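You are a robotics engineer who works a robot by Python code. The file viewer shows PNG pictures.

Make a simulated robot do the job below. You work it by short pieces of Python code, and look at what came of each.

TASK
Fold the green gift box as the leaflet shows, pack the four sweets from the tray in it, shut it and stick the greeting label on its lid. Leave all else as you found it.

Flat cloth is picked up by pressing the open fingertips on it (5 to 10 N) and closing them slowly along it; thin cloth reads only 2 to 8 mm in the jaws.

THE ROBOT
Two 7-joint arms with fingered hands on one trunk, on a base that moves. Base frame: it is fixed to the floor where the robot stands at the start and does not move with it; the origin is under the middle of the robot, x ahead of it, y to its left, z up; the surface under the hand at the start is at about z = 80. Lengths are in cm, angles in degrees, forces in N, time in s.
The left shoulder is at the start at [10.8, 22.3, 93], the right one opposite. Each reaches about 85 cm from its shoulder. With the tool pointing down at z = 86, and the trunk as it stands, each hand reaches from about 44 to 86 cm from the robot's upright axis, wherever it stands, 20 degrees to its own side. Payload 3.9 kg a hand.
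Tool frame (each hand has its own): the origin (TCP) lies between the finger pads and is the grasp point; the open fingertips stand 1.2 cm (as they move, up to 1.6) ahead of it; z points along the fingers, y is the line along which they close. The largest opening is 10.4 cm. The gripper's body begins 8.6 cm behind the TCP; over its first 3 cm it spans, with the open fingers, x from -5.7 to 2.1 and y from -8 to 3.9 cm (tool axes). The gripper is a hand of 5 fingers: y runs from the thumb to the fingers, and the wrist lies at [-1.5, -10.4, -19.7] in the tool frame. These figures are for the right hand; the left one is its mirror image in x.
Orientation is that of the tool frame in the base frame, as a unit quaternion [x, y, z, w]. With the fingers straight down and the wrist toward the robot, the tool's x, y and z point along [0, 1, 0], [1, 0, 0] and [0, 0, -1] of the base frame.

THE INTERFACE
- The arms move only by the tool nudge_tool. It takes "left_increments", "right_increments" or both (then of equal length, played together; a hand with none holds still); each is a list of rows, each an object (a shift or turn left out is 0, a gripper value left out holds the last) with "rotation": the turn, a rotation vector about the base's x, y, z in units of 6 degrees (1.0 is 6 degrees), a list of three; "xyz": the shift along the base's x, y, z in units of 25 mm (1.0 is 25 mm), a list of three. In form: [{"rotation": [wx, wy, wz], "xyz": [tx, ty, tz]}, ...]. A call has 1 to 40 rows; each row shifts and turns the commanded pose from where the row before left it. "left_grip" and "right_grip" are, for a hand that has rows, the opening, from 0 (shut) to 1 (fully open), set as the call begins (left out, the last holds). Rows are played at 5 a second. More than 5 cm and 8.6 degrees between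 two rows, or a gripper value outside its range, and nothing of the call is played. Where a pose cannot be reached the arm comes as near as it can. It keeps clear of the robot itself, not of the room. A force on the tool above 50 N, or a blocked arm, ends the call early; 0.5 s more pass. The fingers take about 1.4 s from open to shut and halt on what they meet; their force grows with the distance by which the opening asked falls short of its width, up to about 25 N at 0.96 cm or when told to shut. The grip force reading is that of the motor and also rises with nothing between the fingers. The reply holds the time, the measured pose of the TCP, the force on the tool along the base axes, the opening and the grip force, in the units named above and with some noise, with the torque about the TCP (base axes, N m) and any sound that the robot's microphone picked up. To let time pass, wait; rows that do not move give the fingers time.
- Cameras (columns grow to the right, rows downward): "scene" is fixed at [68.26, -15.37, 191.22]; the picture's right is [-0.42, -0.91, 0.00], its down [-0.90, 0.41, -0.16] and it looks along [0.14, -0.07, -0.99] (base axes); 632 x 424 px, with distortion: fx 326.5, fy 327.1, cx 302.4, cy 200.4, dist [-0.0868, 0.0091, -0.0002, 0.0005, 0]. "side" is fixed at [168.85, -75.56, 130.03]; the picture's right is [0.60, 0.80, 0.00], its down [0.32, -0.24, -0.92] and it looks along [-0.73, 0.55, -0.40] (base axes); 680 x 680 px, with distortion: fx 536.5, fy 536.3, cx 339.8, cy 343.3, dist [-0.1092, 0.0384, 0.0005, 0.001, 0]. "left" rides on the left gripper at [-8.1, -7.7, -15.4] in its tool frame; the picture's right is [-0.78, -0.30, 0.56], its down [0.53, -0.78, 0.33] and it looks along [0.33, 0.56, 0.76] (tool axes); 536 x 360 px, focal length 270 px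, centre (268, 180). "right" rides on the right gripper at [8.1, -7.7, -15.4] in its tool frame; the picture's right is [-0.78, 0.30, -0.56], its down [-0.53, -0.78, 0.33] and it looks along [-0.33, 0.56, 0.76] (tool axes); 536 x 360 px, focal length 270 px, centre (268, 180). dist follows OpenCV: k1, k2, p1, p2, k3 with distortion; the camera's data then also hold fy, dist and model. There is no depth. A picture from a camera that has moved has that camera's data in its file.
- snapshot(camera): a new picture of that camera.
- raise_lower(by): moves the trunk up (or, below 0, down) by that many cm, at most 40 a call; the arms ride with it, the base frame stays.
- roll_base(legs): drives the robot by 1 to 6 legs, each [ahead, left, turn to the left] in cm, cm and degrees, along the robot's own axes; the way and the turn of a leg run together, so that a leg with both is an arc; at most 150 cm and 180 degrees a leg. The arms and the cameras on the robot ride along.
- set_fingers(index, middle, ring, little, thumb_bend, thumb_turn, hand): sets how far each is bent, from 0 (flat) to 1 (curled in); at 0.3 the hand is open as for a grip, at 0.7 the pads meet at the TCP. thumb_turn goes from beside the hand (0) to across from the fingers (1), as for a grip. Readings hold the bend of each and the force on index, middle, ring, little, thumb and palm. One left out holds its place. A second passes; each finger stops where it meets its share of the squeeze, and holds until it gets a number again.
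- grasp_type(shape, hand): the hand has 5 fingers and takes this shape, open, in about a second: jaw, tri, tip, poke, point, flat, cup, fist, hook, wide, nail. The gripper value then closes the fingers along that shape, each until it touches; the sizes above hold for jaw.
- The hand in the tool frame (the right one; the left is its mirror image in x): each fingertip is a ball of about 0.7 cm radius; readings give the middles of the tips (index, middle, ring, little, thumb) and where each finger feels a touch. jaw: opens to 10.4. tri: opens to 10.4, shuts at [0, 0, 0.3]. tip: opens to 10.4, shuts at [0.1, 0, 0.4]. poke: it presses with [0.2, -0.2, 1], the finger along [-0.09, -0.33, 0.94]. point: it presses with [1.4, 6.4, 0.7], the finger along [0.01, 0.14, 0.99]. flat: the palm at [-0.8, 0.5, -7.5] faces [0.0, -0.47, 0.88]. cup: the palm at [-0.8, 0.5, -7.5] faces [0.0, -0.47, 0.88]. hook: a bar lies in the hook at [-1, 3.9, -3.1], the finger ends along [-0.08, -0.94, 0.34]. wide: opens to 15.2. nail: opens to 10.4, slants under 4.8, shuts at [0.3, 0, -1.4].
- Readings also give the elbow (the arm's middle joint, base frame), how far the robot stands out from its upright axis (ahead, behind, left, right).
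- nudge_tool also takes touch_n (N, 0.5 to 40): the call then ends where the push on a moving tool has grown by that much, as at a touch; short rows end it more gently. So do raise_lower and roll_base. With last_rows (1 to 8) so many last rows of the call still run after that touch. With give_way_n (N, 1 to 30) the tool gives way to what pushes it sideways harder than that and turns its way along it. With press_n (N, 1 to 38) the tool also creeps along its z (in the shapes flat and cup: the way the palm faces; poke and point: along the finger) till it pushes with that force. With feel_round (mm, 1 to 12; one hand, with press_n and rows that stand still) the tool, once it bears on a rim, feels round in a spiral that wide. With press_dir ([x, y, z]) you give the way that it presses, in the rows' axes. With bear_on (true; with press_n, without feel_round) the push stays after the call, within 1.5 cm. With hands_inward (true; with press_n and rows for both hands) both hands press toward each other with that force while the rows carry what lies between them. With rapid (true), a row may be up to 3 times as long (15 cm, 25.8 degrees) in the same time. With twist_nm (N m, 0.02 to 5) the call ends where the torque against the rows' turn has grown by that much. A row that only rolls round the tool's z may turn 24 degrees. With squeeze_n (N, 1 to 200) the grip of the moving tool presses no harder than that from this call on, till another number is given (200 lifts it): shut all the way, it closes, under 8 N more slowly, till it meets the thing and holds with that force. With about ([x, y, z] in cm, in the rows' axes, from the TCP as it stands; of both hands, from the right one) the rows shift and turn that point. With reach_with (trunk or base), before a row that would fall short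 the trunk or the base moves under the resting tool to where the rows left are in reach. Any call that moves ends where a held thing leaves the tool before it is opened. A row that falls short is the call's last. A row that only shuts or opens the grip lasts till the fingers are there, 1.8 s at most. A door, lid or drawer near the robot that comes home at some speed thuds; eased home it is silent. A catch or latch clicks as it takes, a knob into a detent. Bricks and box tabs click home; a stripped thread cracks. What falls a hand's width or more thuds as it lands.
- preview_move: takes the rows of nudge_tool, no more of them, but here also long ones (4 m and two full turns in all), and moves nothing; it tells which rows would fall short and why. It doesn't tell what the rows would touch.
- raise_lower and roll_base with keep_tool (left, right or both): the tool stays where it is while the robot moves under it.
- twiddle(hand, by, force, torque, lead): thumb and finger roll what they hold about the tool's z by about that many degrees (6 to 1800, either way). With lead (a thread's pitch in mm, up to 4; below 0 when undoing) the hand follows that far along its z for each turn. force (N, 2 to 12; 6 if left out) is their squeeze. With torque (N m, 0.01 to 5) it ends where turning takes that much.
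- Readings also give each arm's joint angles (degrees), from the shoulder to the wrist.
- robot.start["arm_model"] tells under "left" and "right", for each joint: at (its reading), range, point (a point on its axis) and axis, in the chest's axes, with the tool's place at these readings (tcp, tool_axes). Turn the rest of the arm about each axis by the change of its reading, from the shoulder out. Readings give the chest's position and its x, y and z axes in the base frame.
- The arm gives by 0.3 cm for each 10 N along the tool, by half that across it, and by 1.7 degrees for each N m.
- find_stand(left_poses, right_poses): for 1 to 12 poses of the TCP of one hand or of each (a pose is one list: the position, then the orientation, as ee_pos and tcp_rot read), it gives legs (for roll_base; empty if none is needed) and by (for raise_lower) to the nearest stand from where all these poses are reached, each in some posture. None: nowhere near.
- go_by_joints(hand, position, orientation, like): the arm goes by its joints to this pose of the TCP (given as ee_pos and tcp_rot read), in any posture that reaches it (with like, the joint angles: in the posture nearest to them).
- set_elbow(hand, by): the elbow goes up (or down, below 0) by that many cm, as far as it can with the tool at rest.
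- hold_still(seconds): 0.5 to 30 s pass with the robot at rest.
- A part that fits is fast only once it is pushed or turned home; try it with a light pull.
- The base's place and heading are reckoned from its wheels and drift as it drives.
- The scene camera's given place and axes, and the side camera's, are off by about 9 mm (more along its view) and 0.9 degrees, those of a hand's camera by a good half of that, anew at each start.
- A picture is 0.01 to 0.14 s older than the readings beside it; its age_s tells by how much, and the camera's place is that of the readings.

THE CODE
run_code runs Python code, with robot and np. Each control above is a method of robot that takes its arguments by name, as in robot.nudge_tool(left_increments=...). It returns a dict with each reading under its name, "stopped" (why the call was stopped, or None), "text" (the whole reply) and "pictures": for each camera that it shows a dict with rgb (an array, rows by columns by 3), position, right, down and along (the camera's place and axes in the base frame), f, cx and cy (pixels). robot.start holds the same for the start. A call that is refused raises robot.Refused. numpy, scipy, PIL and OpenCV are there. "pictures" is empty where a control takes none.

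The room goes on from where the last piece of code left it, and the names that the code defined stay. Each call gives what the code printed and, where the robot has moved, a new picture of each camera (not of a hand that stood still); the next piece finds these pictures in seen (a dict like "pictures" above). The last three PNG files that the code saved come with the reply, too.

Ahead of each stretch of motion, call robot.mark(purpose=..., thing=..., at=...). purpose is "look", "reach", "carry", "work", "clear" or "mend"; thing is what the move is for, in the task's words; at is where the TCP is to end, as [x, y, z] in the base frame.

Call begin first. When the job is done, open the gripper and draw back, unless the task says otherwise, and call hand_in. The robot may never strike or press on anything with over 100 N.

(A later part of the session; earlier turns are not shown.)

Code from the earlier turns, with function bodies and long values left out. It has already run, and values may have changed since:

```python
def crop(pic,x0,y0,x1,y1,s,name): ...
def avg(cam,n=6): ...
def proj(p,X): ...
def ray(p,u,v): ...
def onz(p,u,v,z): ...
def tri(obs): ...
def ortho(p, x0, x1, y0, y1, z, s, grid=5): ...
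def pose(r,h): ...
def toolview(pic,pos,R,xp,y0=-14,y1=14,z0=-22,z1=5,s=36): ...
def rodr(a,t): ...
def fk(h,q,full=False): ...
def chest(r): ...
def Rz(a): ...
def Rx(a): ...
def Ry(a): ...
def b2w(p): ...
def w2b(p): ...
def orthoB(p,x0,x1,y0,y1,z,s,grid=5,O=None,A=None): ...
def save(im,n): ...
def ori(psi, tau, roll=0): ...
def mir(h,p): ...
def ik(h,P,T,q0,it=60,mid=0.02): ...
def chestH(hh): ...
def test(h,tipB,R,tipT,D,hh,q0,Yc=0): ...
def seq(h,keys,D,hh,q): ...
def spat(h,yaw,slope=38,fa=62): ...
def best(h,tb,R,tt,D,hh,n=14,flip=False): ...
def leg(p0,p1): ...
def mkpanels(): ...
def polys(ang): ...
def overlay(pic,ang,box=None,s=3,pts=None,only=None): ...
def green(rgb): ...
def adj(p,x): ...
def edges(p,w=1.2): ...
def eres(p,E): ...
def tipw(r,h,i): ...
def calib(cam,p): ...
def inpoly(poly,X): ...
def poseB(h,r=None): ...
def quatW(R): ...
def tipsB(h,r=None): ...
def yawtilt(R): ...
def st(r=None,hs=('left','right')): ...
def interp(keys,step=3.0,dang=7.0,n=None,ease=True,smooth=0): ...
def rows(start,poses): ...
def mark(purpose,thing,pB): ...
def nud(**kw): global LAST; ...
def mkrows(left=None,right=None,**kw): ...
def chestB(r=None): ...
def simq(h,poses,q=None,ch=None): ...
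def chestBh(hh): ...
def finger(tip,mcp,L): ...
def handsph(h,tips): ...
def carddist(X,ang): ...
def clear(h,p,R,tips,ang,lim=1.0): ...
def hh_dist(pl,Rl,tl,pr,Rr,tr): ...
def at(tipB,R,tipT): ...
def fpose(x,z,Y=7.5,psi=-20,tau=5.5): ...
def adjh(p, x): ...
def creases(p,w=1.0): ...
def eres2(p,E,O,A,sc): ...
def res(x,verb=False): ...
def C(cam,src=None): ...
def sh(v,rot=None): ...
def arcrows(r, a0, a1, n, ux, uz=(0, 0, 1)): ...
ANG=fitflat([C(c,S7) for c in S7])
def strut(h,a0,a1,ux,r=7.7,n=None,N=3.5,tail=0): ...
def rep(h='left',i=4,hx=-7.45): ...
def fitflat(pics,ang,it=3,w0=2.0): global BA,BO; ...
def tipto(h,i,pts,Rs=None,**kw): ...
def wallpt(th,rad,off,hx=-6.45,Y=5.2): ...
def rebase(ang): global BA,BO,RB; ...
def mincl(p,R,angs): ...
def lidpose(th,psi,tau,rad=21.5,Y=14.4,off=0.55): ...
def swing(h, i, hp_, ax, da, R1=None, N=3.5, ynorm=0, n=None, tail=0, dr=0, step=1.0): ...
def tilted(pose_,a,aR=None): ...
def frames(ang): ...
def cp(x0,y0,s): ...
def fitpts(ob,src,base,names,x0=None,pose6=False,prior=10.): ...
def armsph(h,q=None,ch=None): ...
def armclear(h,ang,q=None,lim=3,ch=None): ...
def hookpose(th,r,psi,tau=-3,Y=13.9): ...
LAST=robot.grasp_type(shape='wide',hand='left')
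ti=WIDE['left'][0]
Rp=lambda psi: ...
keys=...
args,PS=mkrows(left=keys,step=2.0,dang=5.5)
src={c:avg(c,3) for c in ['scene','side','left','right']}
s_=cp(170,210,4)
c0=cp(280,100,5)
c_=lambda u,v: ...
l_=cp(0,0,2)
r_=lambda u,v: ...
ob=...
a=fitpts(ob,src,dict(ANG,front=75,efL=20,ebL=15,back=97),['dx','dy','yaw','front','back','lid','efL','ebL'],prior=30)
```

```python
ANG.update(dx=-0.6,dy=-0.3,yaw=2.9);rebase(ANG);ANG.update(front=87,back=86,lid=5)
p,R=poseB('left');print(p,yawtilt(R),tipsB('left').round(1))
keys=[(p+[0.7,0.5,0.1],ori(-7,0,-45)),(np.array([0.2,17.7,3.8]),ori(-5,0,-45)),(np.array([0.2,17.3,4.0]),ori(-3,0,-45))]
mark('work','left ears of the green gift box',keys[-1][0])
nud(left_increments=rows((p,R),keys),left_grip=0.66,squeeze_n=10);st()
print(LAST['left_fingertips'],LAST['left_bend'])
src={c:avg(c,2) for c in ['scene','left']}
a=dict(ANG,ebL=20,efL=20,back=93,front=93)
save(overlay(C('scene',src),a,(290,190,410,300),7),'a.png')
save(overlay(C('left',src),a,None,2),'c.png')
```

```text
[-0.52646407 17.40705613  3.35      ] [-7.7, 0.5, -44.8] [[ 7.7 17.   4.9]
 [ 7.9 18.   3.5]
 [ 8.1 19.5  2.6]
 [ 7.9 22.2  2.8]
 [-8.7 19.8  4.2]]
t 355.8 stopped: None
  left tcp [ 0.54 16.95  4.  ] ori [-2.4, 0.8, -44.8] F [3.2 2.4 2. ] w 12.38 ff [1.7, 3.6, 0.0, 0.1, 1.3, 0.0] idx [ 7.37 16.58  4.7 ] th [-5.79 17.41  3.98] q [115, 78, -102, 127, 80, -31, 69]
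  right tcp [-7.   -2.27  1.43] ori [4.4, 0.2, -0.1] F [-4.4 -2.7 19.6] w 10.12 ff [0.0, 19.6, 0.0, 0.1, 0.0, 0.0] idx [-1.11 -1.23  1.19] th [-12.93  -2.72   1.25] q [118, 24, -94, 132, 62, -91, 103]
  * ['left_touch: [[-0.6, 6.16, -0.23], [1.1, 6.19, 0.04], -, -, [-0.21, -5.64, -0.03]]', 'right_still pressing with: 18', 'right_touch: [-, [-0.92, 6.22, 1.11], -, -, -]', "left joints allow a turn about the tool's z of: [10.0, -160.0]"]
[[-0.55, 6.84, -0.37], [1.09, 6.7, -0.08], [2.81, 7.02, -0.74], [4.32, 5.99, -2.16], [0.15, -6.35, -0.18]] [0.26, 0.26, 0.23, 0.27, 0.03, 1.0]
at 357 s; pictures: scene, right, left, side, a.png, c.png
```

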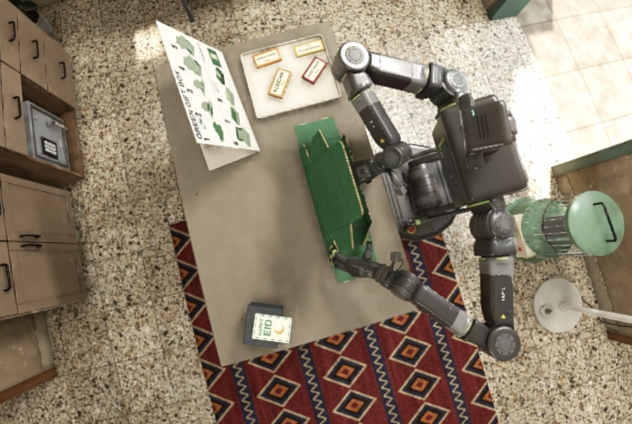

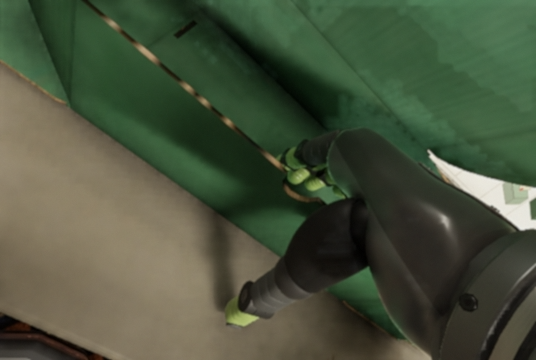

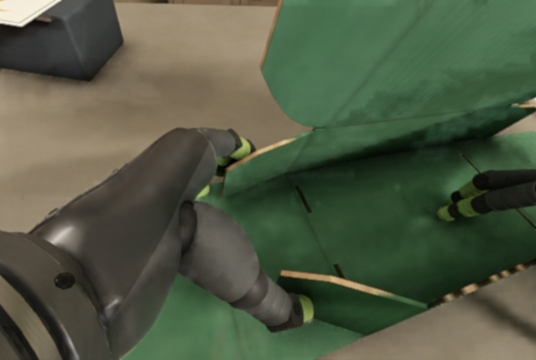

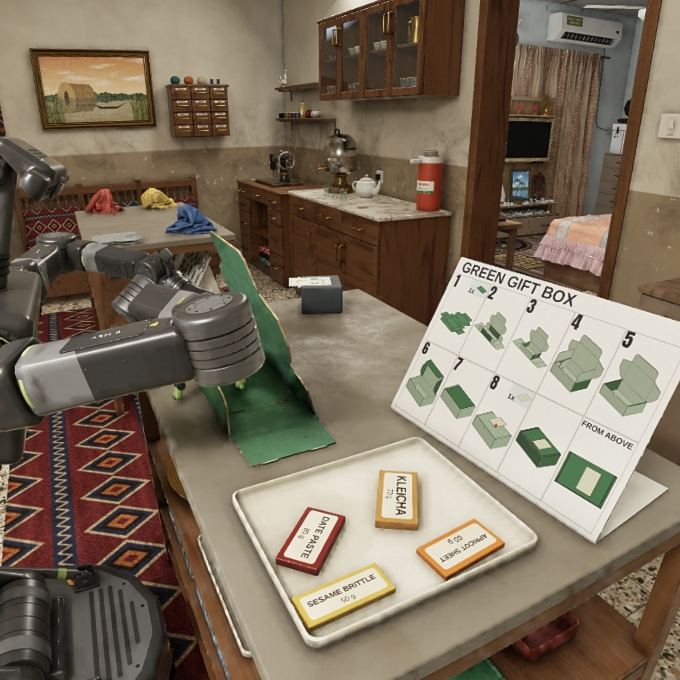

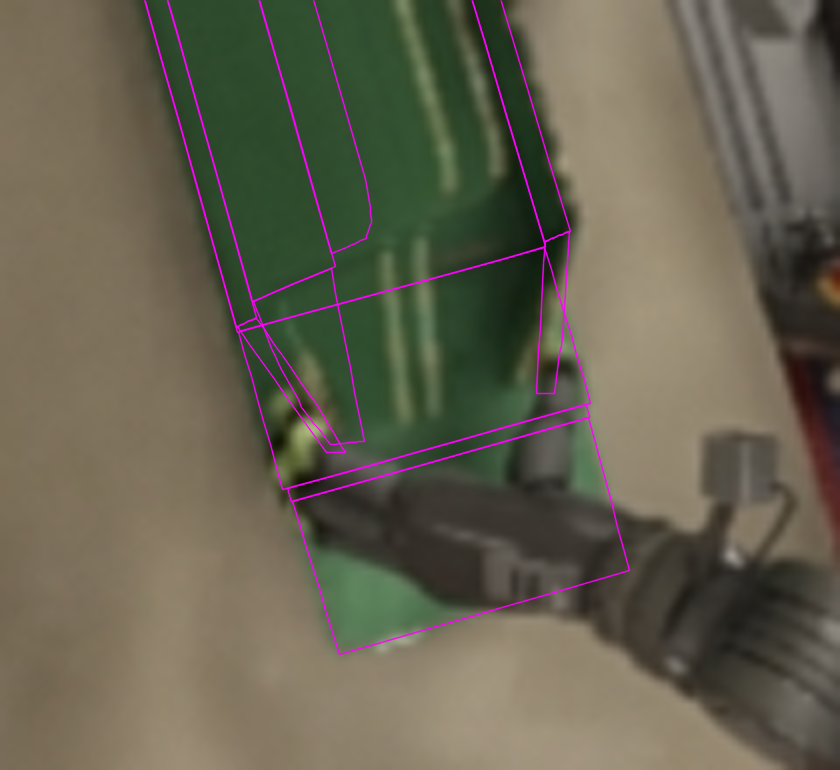

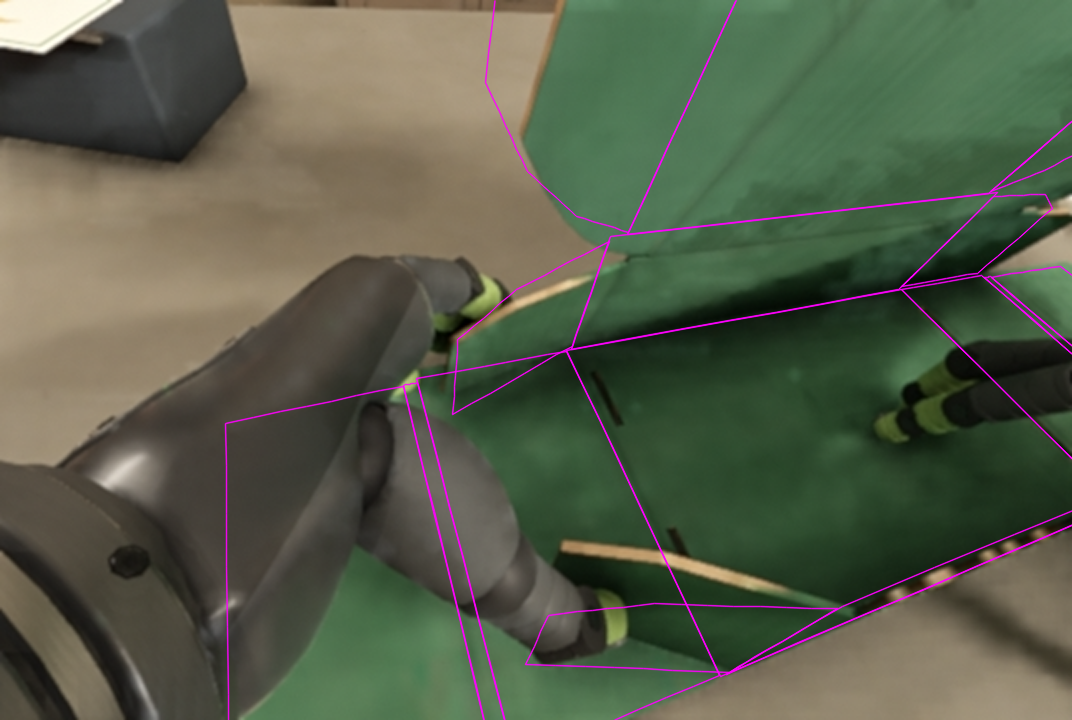

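```python
src={c:avg(c,3) for c in ['scene','side','left','right']}
save(overlay(C('left',src),None,(170,100,350,250),6),'a.png')
a=dict(ANG,ebL=8,efL=38,back=104,lid=6,front=91)
save(overlay(C('left',src),a,None,2),'c.png')
save(np.hstack([overlay(C('side',src),a,(170,210,350,470),4),overlay(C('scene',src),a,(280,100,410,308),5)]),'b.png')
```

```text
at 357 s; pictures: a.png, c.png, b.png
```

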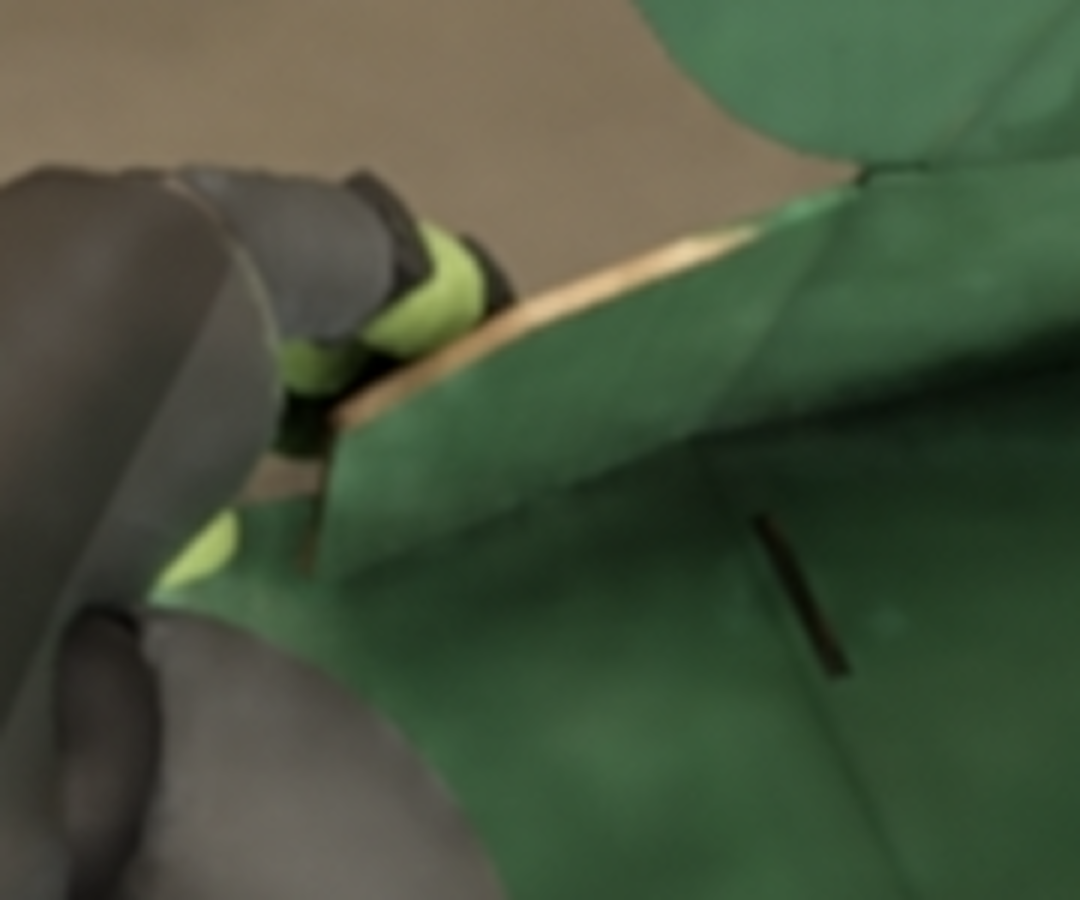

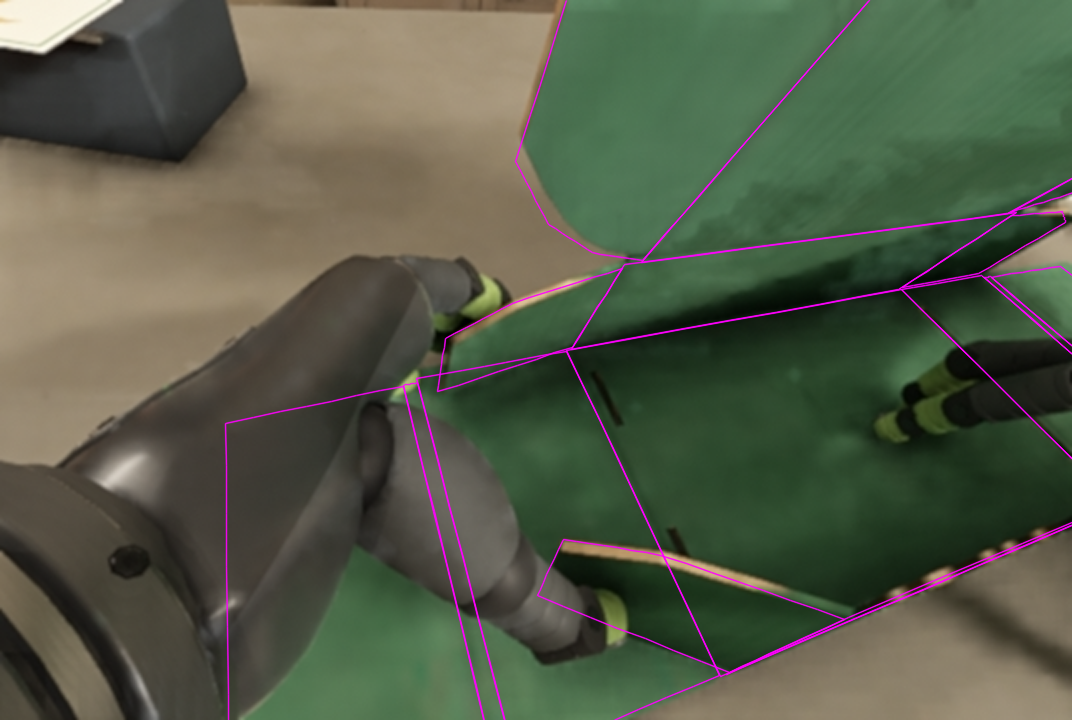

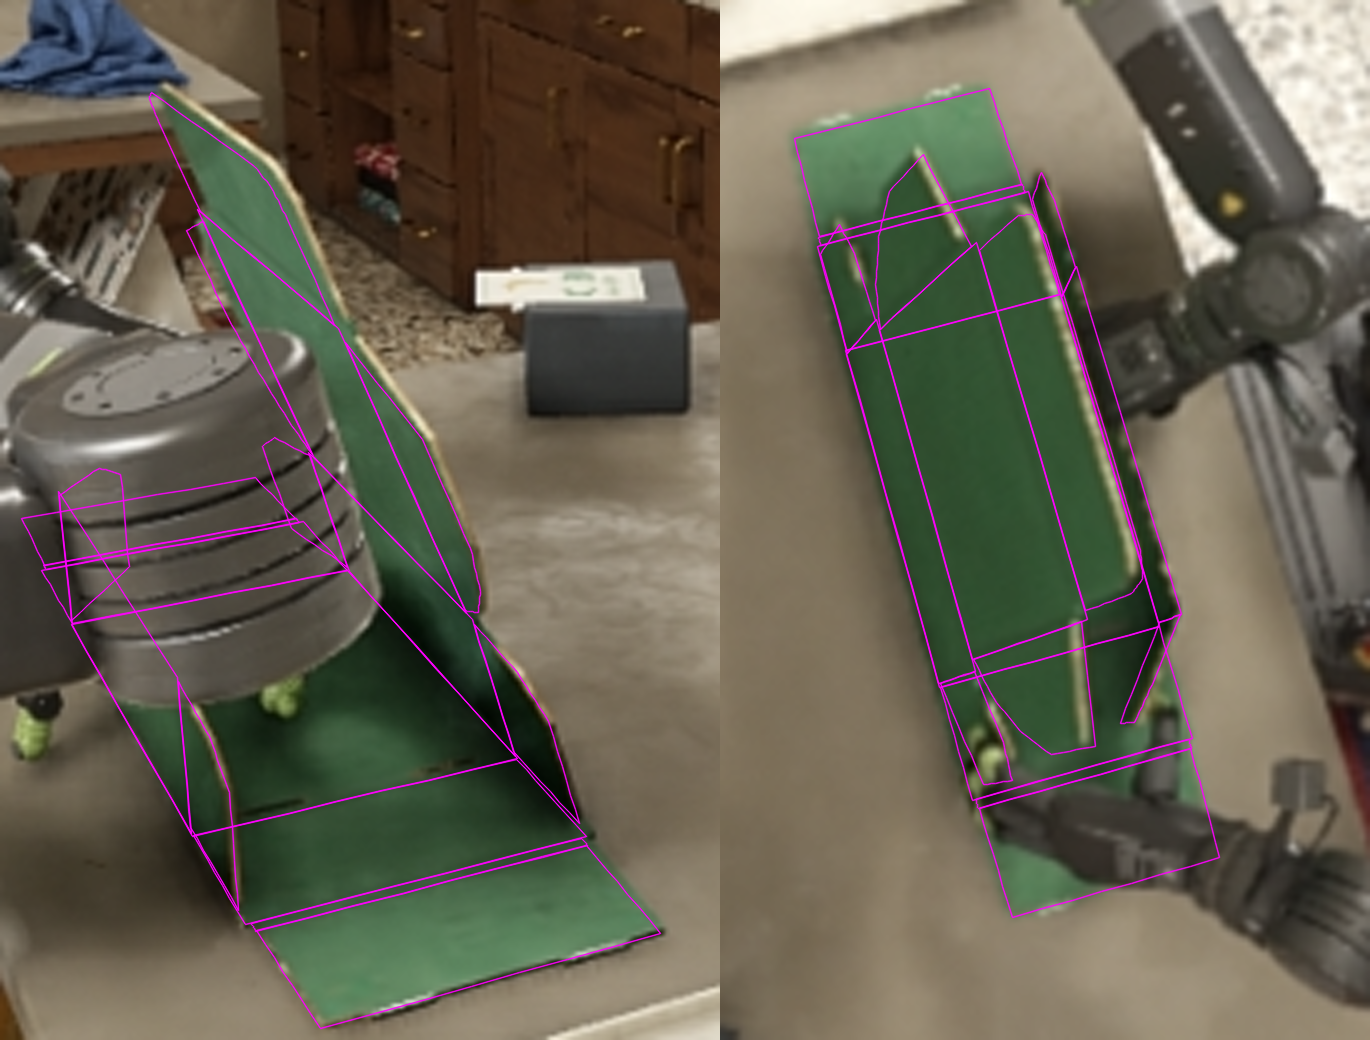

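```python
p,R=poseB('left')
mark('mend','left ears of the green gift box',p+[0.9,-0.5,-1.2])
nud(left_increments=rows((p,R),[(p+[0.9,0,0],R),(p+[1.2,-0.3,-0.7],R),(p+[1.2,-0.4,-1.25],R)]),left_grip=0.85);st(hs=['left'])
print(tipsB('left').round(1))
p,R=poseB('left')
keys=[(p+[-0.7,0.1,0.1],R),(p+[-1.3,0.1,0.3],ori(-1,0,-45)),(np.array([0.0,16.5,3.2]),ori(0,0,-45))]
mark('work','left ears of the green gift box',keys[-1][0])
nud(left_increments=rows((p,R),keys)+[{}],left_grip=0.55,squeeze_n=14);st(hs=['left'])
print(tipsB('left').round(1),LAST['left_bend'])
src={c:avg(c,2) for c in ['scene','left']}
a=dict(ANG,ebL=45,efL=45,back=92,front=90)
save(overlay(C('left',src),a,None,2),'c.png')
```

```text
t 357.9 stopped: None
  left tcp [ 1.51 16.45  2.67] ori [-2.2, 0.1, -44.8] F [-0.2  0.7  0. ] w 13.44 ff [0.1, 0.1, 0.1, 0.1, 0.3, 0.1] idx [ 8.96 16.38  3.74] th [-5.76 17.24  3.17] q [113, 75, -103, 124, 79, -29, 69]
  * ['left_touch: [-, -, -, -, [-0.08, -5.43, -2.77]]', 'right_still pressing with: 18', 'right_touch: [-, [-0.89, 6.2, 1.18], -, -, -]', "left joints allow a turn about the tool's z of: [10.0, -160.0]"]
[[ 9.  16.4  3.7]
 [ 8.7 17.2  2.2]
 [ 9.1 18.7  1.5]
 [ 7.9 20.8  1.4]
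 [-5.8 17.2  3.2]]
t 359.4 stopped: None
  left tcp [ 0.29 16.66  3.18] ori [-0.2, 0.6, -45.2] F [5.5 1.8 2.2] w 12.04 ff [2.3, 5.1, 0.1, 0.0, 1.2, 0.0] idx [ 6.83 16.46  3.88] th [-5.61 16.67  3.06] q [111, 78, -102, 128, 72, -30, 77]
  * ['left_touch: [[-0.69, 6.02, -0.11], [1.01, 5.8, 0.33], -, -, [-0.36, -5.26, 0.34]]', 'right_still pressing with: 18', 'right_touch: [-, [-0.79, 6.14, 1.07], -, -, -]', "left joints allow a turn about the tool's z of: [10.0, -160.0]"]
[[ 6.8 16.5  3.9]
 [ 6.4 17.3  2.3]
 [ 6.7 18.8  1.5]
 [ 6.3 21.2  1.6]
 [-5.6 16.7  3.1]] [0.28, 0.28, 0.27, 0.27, 0.16, 0.98]
at 361 s; pictures: scene, left, side, c.png
```

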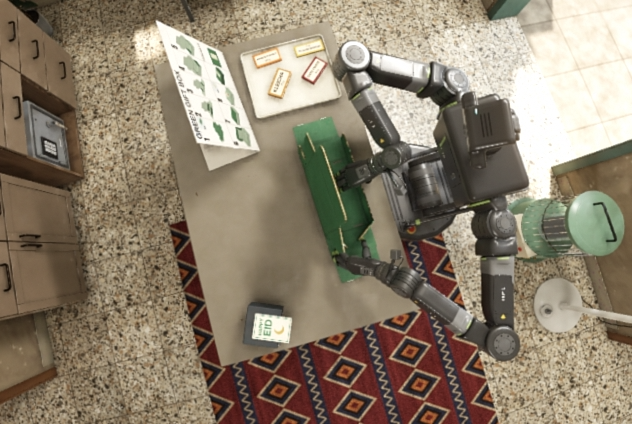

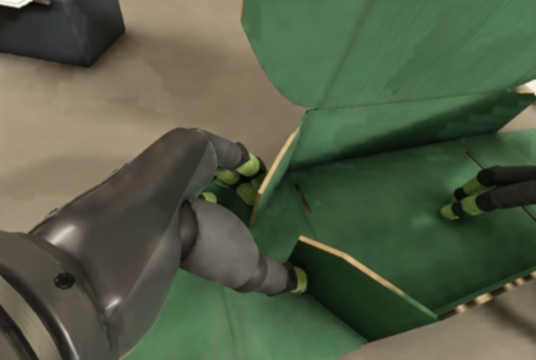

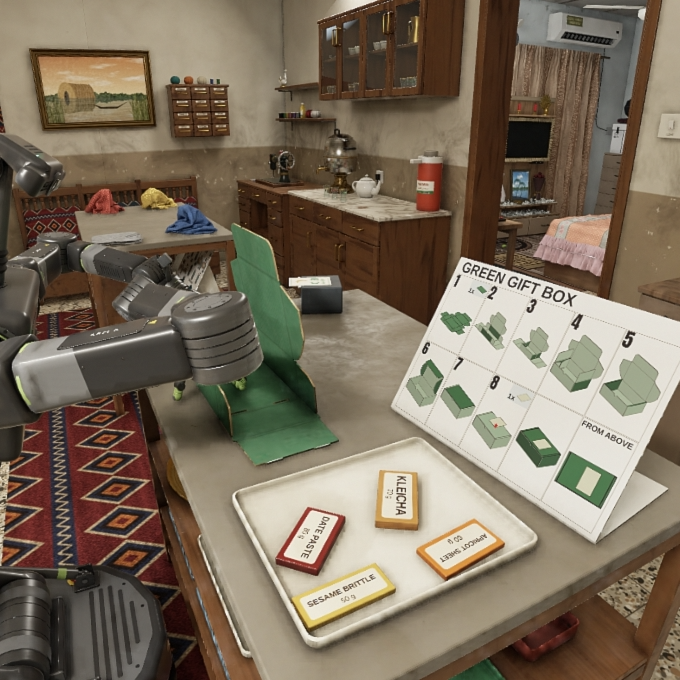

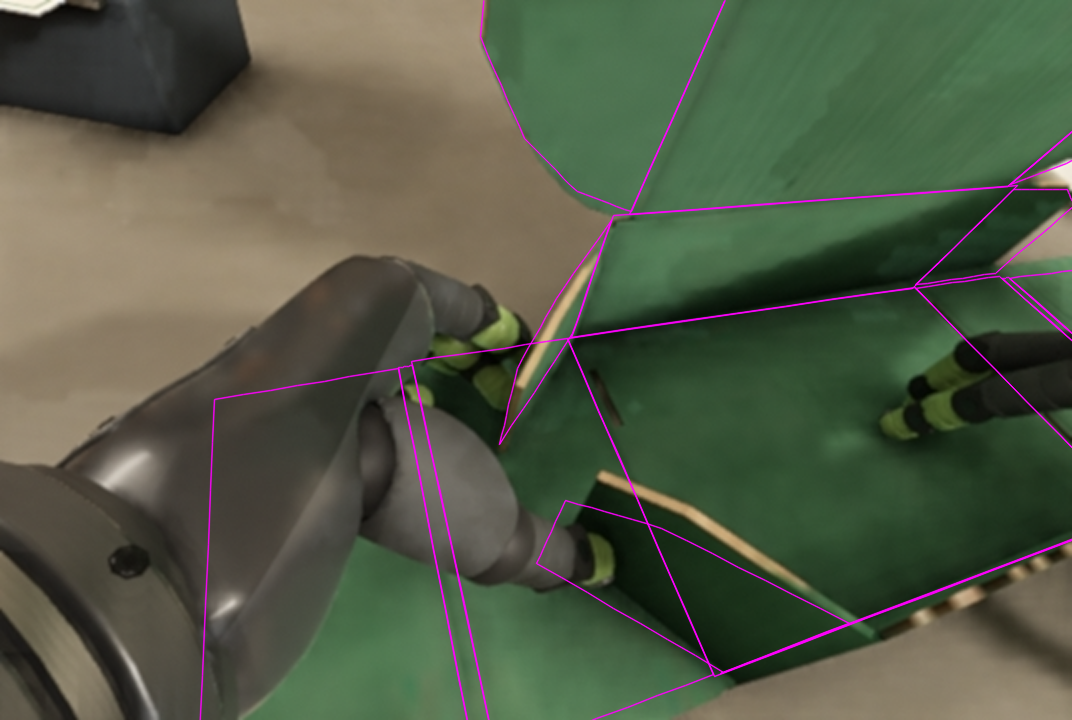

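```python
LAST=robot.hold_still(seconds=0.5);st();print(tipsB('left').round(1),LAST['left_fingertips'])
src={c:avg(c,3) for c in ['scene','side','left','right']}
b=dict(ANG,ebL=45,efL=58,back=92,front=90,yaw=2,dx=-0.3)
fitflat([C(c,src) for c in ['scene','side','left','right']],b)
save(np.hstack([overlay(C('side',src),b,(170,210,350,470),4),overlay(C('scene',src),b,(280,100,410,308),5)]),'a.png')
save(np.vstack([overlay(C('left',src),b,None,2),overlay(C('right',src),b,None,2)]),'c.png')
```

```text
t 361.4 stopped: None
  left tcp [ 0.15 16.65  3.19] ori [-0.4, 0.4, -45.2] F [ 0.4  1.9 -0.4] w 7.93 ff [1.1, 0.0, 0.0, 0.0, 0.6, 0.0] idx [ 4.89 15.98  3.36] th [-4.47 16.49  2.77] q [111, 78, -102, 128, 73, -30, 76]
  right tcp [-7.05 -2.38  1.42] ori [4.5, -0.1, -0.2] F [-5.1 -2.7 17.8] w 10.15 ff [0.0, 17.9, 0.0, 0.0, 0.0, 0.0] idx [-1.17 -1.33  1.15] th [-12.98  -2.84   1.27] q [117, 24, -95, 131, 62, -91, 103]
  * ['left_mean force: [-1.29, 0.94, 0.05]', 'left_touch: [[-0.85, 4.34, 0.73], -, -, -, [-0.23, -4.24, 0.74]]', 'right_mean force: [1.54, -5.01, 16.83]', 'right_still pressing with: 18', 'right_touch: [-, [-0.83, 6.32, 1.04], -, -, -]']
[[ 4.9 16.   3.4]
 [ 3.9 17.1  2.1]
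 [ 6.5 18.7  1.5]
 [ 4.2 20.3  1.1]
 [-4.5 16.5  2.8]] [[-0.56, 4.74, 0.35], [1.1, 3.75, 0.4], [2.67, 6.31, -0.26], [4.14, 4.03, -1.13], [0.16, -4.62, 0.41]]
[25, 33, 27, 17] [0.08 0.1  0.  ] 1.76
at 362 s; pictures: scene, left, side, a.png, c.png
```

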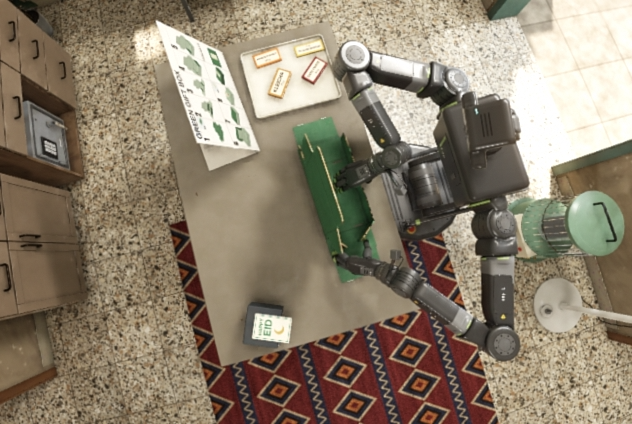

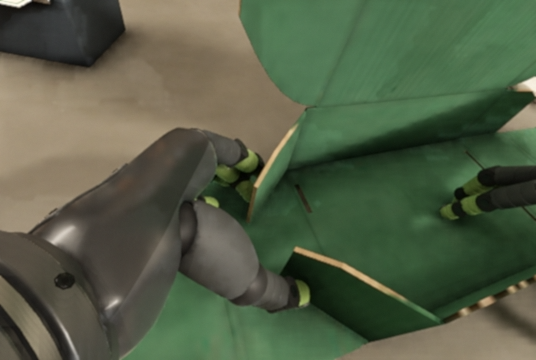

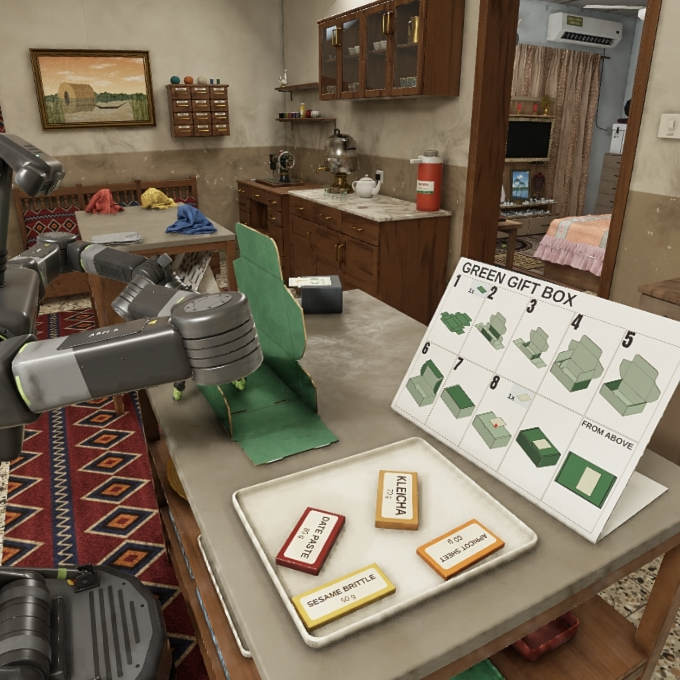

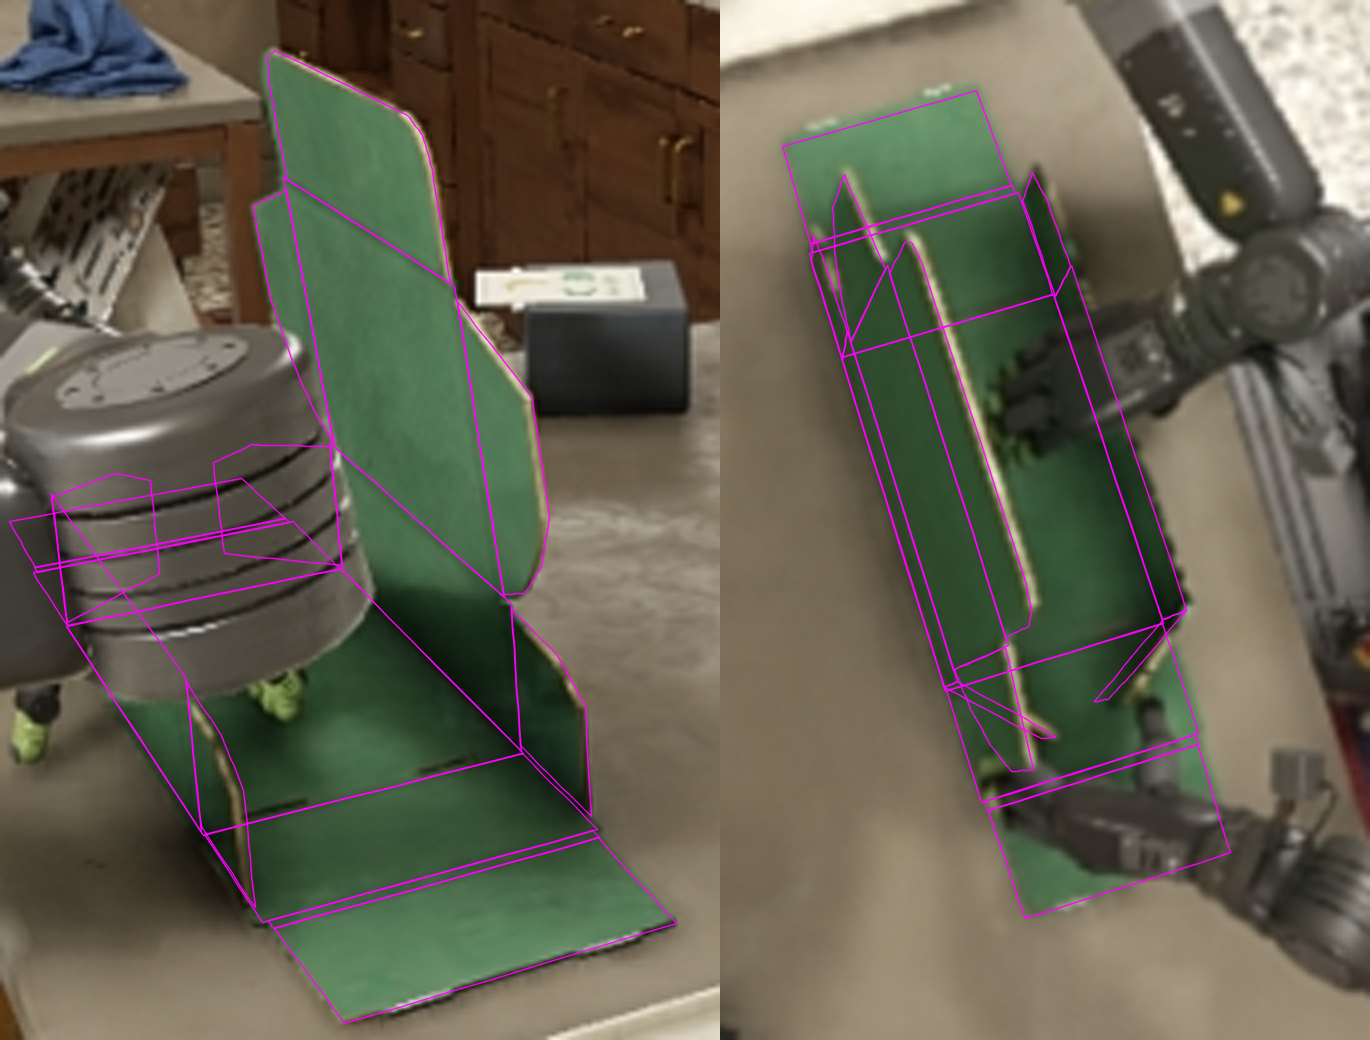

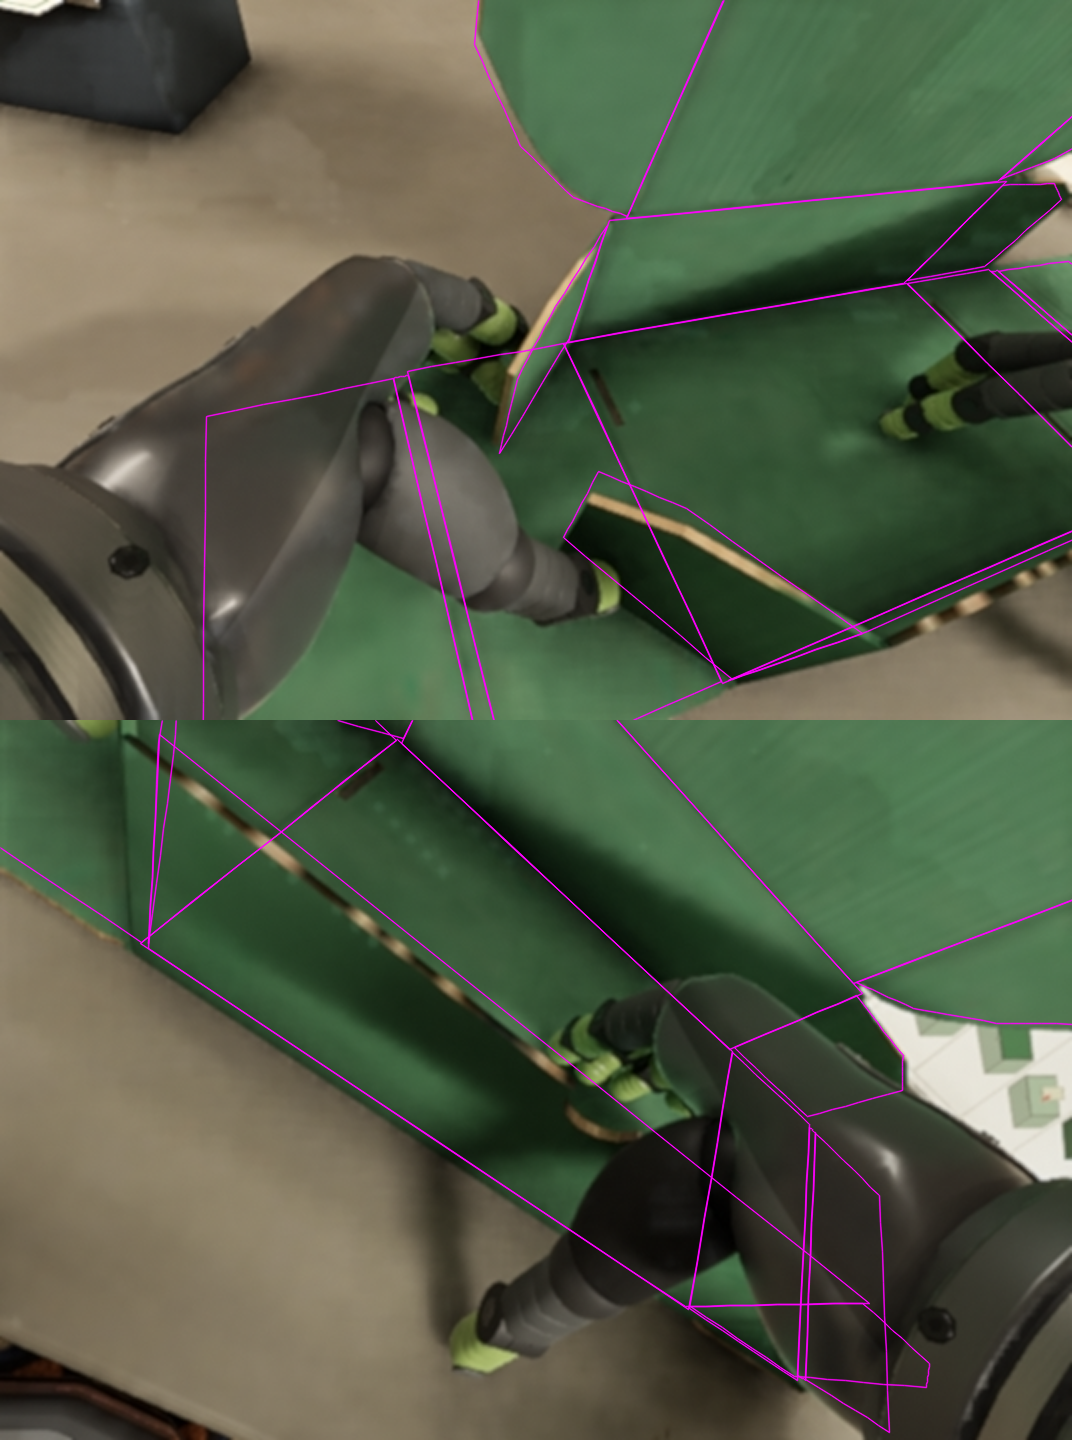

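```python
ANG.update(dx=-0.1,dy=0.0,yaw=1.8);rebase(ANG)
p,R=poseB('left');print(p,yawtilt(R))
keys=[(np.array([0.3,16.4,3.3]),ori(-1,0,-45)),(np.array([0.1,15.9,3.5]),Rp(0)),(np.array([0,15.2,3.6]),Rp(0)),(np.array([0,14.4,3.6]),Rp(0)),(np.array([0,13.6,3.6]),Rp(0)),(np.array([0,12.9,3.6]),Rp(0))]
mark('work','left ears of the green gift box',keys[-1][0])
nud(left_increments=rows((p,R),keys),left_grip=0.3,squeeze_n=200);st(hs=['left'])
print(tipsB('left').round(1),LAST['left_bend'])
src={c:avg(c,2) for c in ['scene','left']}
a=dict(ANG,ebL=90,efL=90,back=88,front=87)
save(overlay(C('left',src),a,None,2),'c.png')
```

```text
[ 0.77424284 16.63055564  3.19      ] [-2.2, 0.4, -45.2]
t 363.3 stopped: None
  left tcp [-0.11 12.8   3.66] ori [0.6, -0.5, -44.9] F [-0.2  1.1 -0.3] w 4.43 ff [0.7, 0.1, 0.0, 0.1, 0.6, 0.0] idx [ 2.83 12.17  3.75] th [-2.59 12.73  3.51] q [109, 72, -98, 133, 57, -36, 97]
  * ['left_touch: [[-0.91, 3.07, 1.17], -, -, -, [-0.35, -2.76, 1.09]]', 'right_still pressing with: 18', 'right_touch: [-, [-0.97, 6.18, 1.03], -, -, -]', "left joints allow a turn about the tool's z of: [20.0, -150.0]"]
[[ 2.8 12.2  3.7]
 [ 2.4 13.4  2.7]
 [ 6.2 14.9  1.9]
 [ 3.  16.6  1.6]
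 [-2.6 12.7  3.5]] [0.53, 0.56, 0.28, 0.53, 0.55, 1.0]
at 364 s; pictures: scene, left, side, c.png
```

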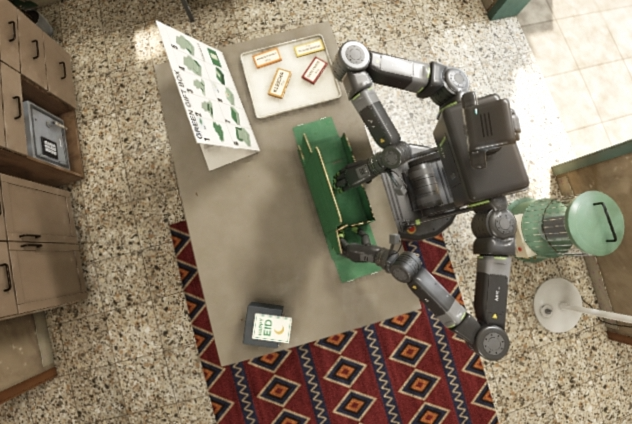

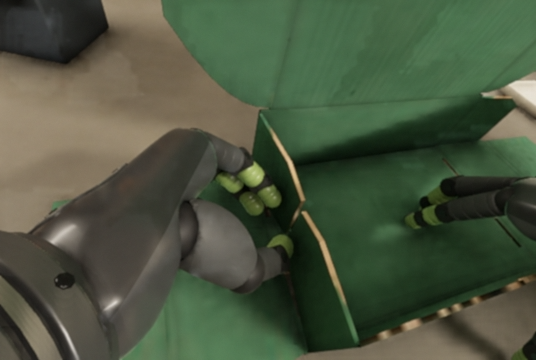

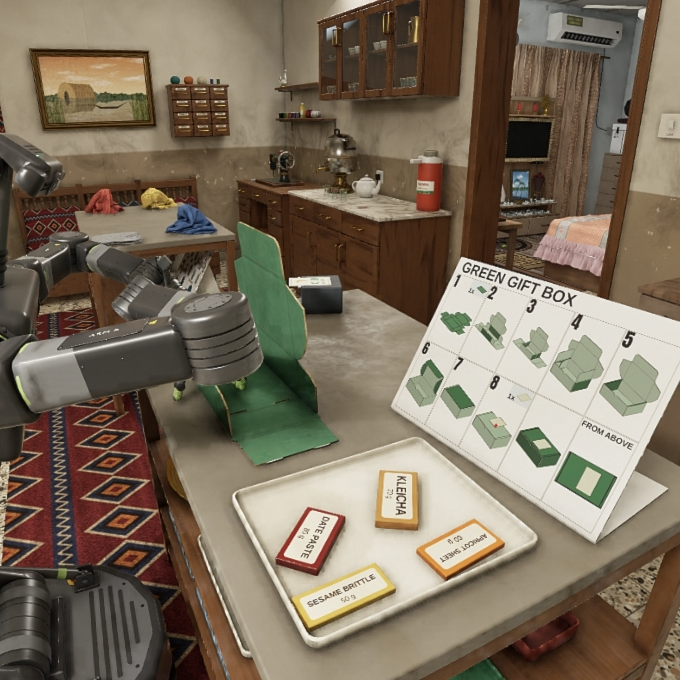

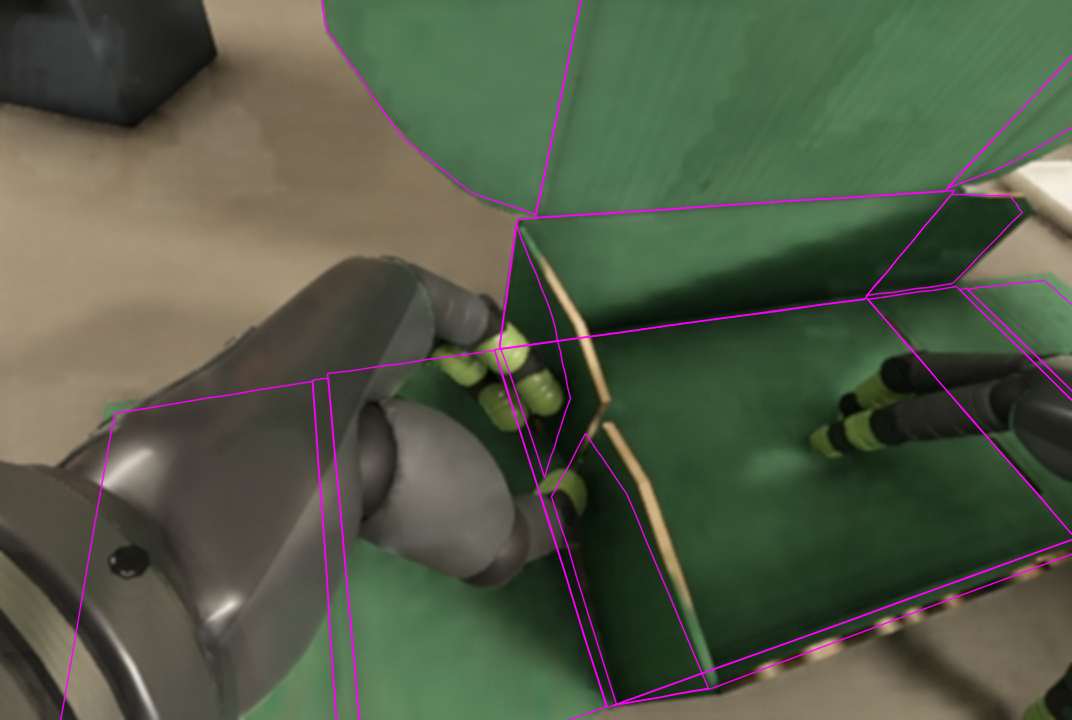

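```python
p,R=poseB('left')
mark('work','left ears of the green gift box',p+[0,-2.25,0])
nud(left_increments=rows((p,R),[(p+[0,-1.1,0],R),(p+[0,-2.25,0],R)]));st(hs=['left'])
pic=avg('left',1)
mark('clear','left ears of the green gift box',p+[0,3,1])
nud(left_increments=rows(poseB('left'),[(p+[0,-1.0,0],R),(p+[0,0.8,0.2],R),(p+[0,2.8,1.0],R)]));st()
src={c:avg(c,2) for c in ['scene','left']}
a=dict(ANG,ebL=86,efL=86,back=86,front=87)
save(np.vstack([overlay(C('left',{'left':pic}),dict(a,ebL=119,efL=119),None,2),overlay(C('left',src),a,None,2)]),'c.png')
save(overlay(C('scene',src),a,(290,190,410,300),7),'a.png')
```

```text
t 364.6 stopped: None
  left tcp [-0.16 10.61  3.64] ori [0.6, -0.2, -44.9] F [-0.2  2.   0. ] w 4.51 ff [0.8, 0.1, 0.0, 0.0, 0.9, 0.1] idx [2.66 9.94 3.8 ] th [-2.95 10.51  3.44] q [112, 68, -101, 134, 53, -38, 104]
  * ['left_touch: [[-0.89, 2.94, 1.18], -, -, -, [-0.3, -3.03, 1.2]]', 'right_still pressing with: 18', 'right_touch: [-, [-0.82, 6.2, 1.19], -, -, -]', "left joints allow a turn about the tool's z of: [30.0, -150.0]"]
t 366.0 stopped: stopped in row 3 (left hand): the held thing left the tool; the commanded pose is now the measured one
  left tcp [-0.11 15.37  4.64] ori [0.8, -0.5, -45.1] F [ 0.  -0.3 -0.3] w 4.76 ff [0.1, 0.0, 0.1, 0.0, 0.0, 0.0] idx [ 2.8  14.77  4.8 ] th [-3.23 15.13  4.42] q [116, 77, -102, 132, 67, -35, 87]
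  right tcp [-6.95 -2.11  1.46] ori [2.7, 0.2, -0.2] F [-3.9 -2.1 18.6] w 10.14 ff [0.0, 19.1, 0.0, 0.0, 0.1, 0.0] idx [-1.03 -1.25  1.22] th [-12.89  -2.38   1.27] q [118, 24, -94, 132, 62, -91, 103]
  * ['right_still pressing with: 18', 'right_touch: [-, [-0.88, 6.19, 1.12], -, -, -]', "left joints allow a turn about the tool's z of: [20.0, -160.0]", 'stopped in row 3 (left hand): the held thing left the tool; the commanded pose is now the measured one']
at 366 s; pictures: scene, left, side, c.png, a.png
```

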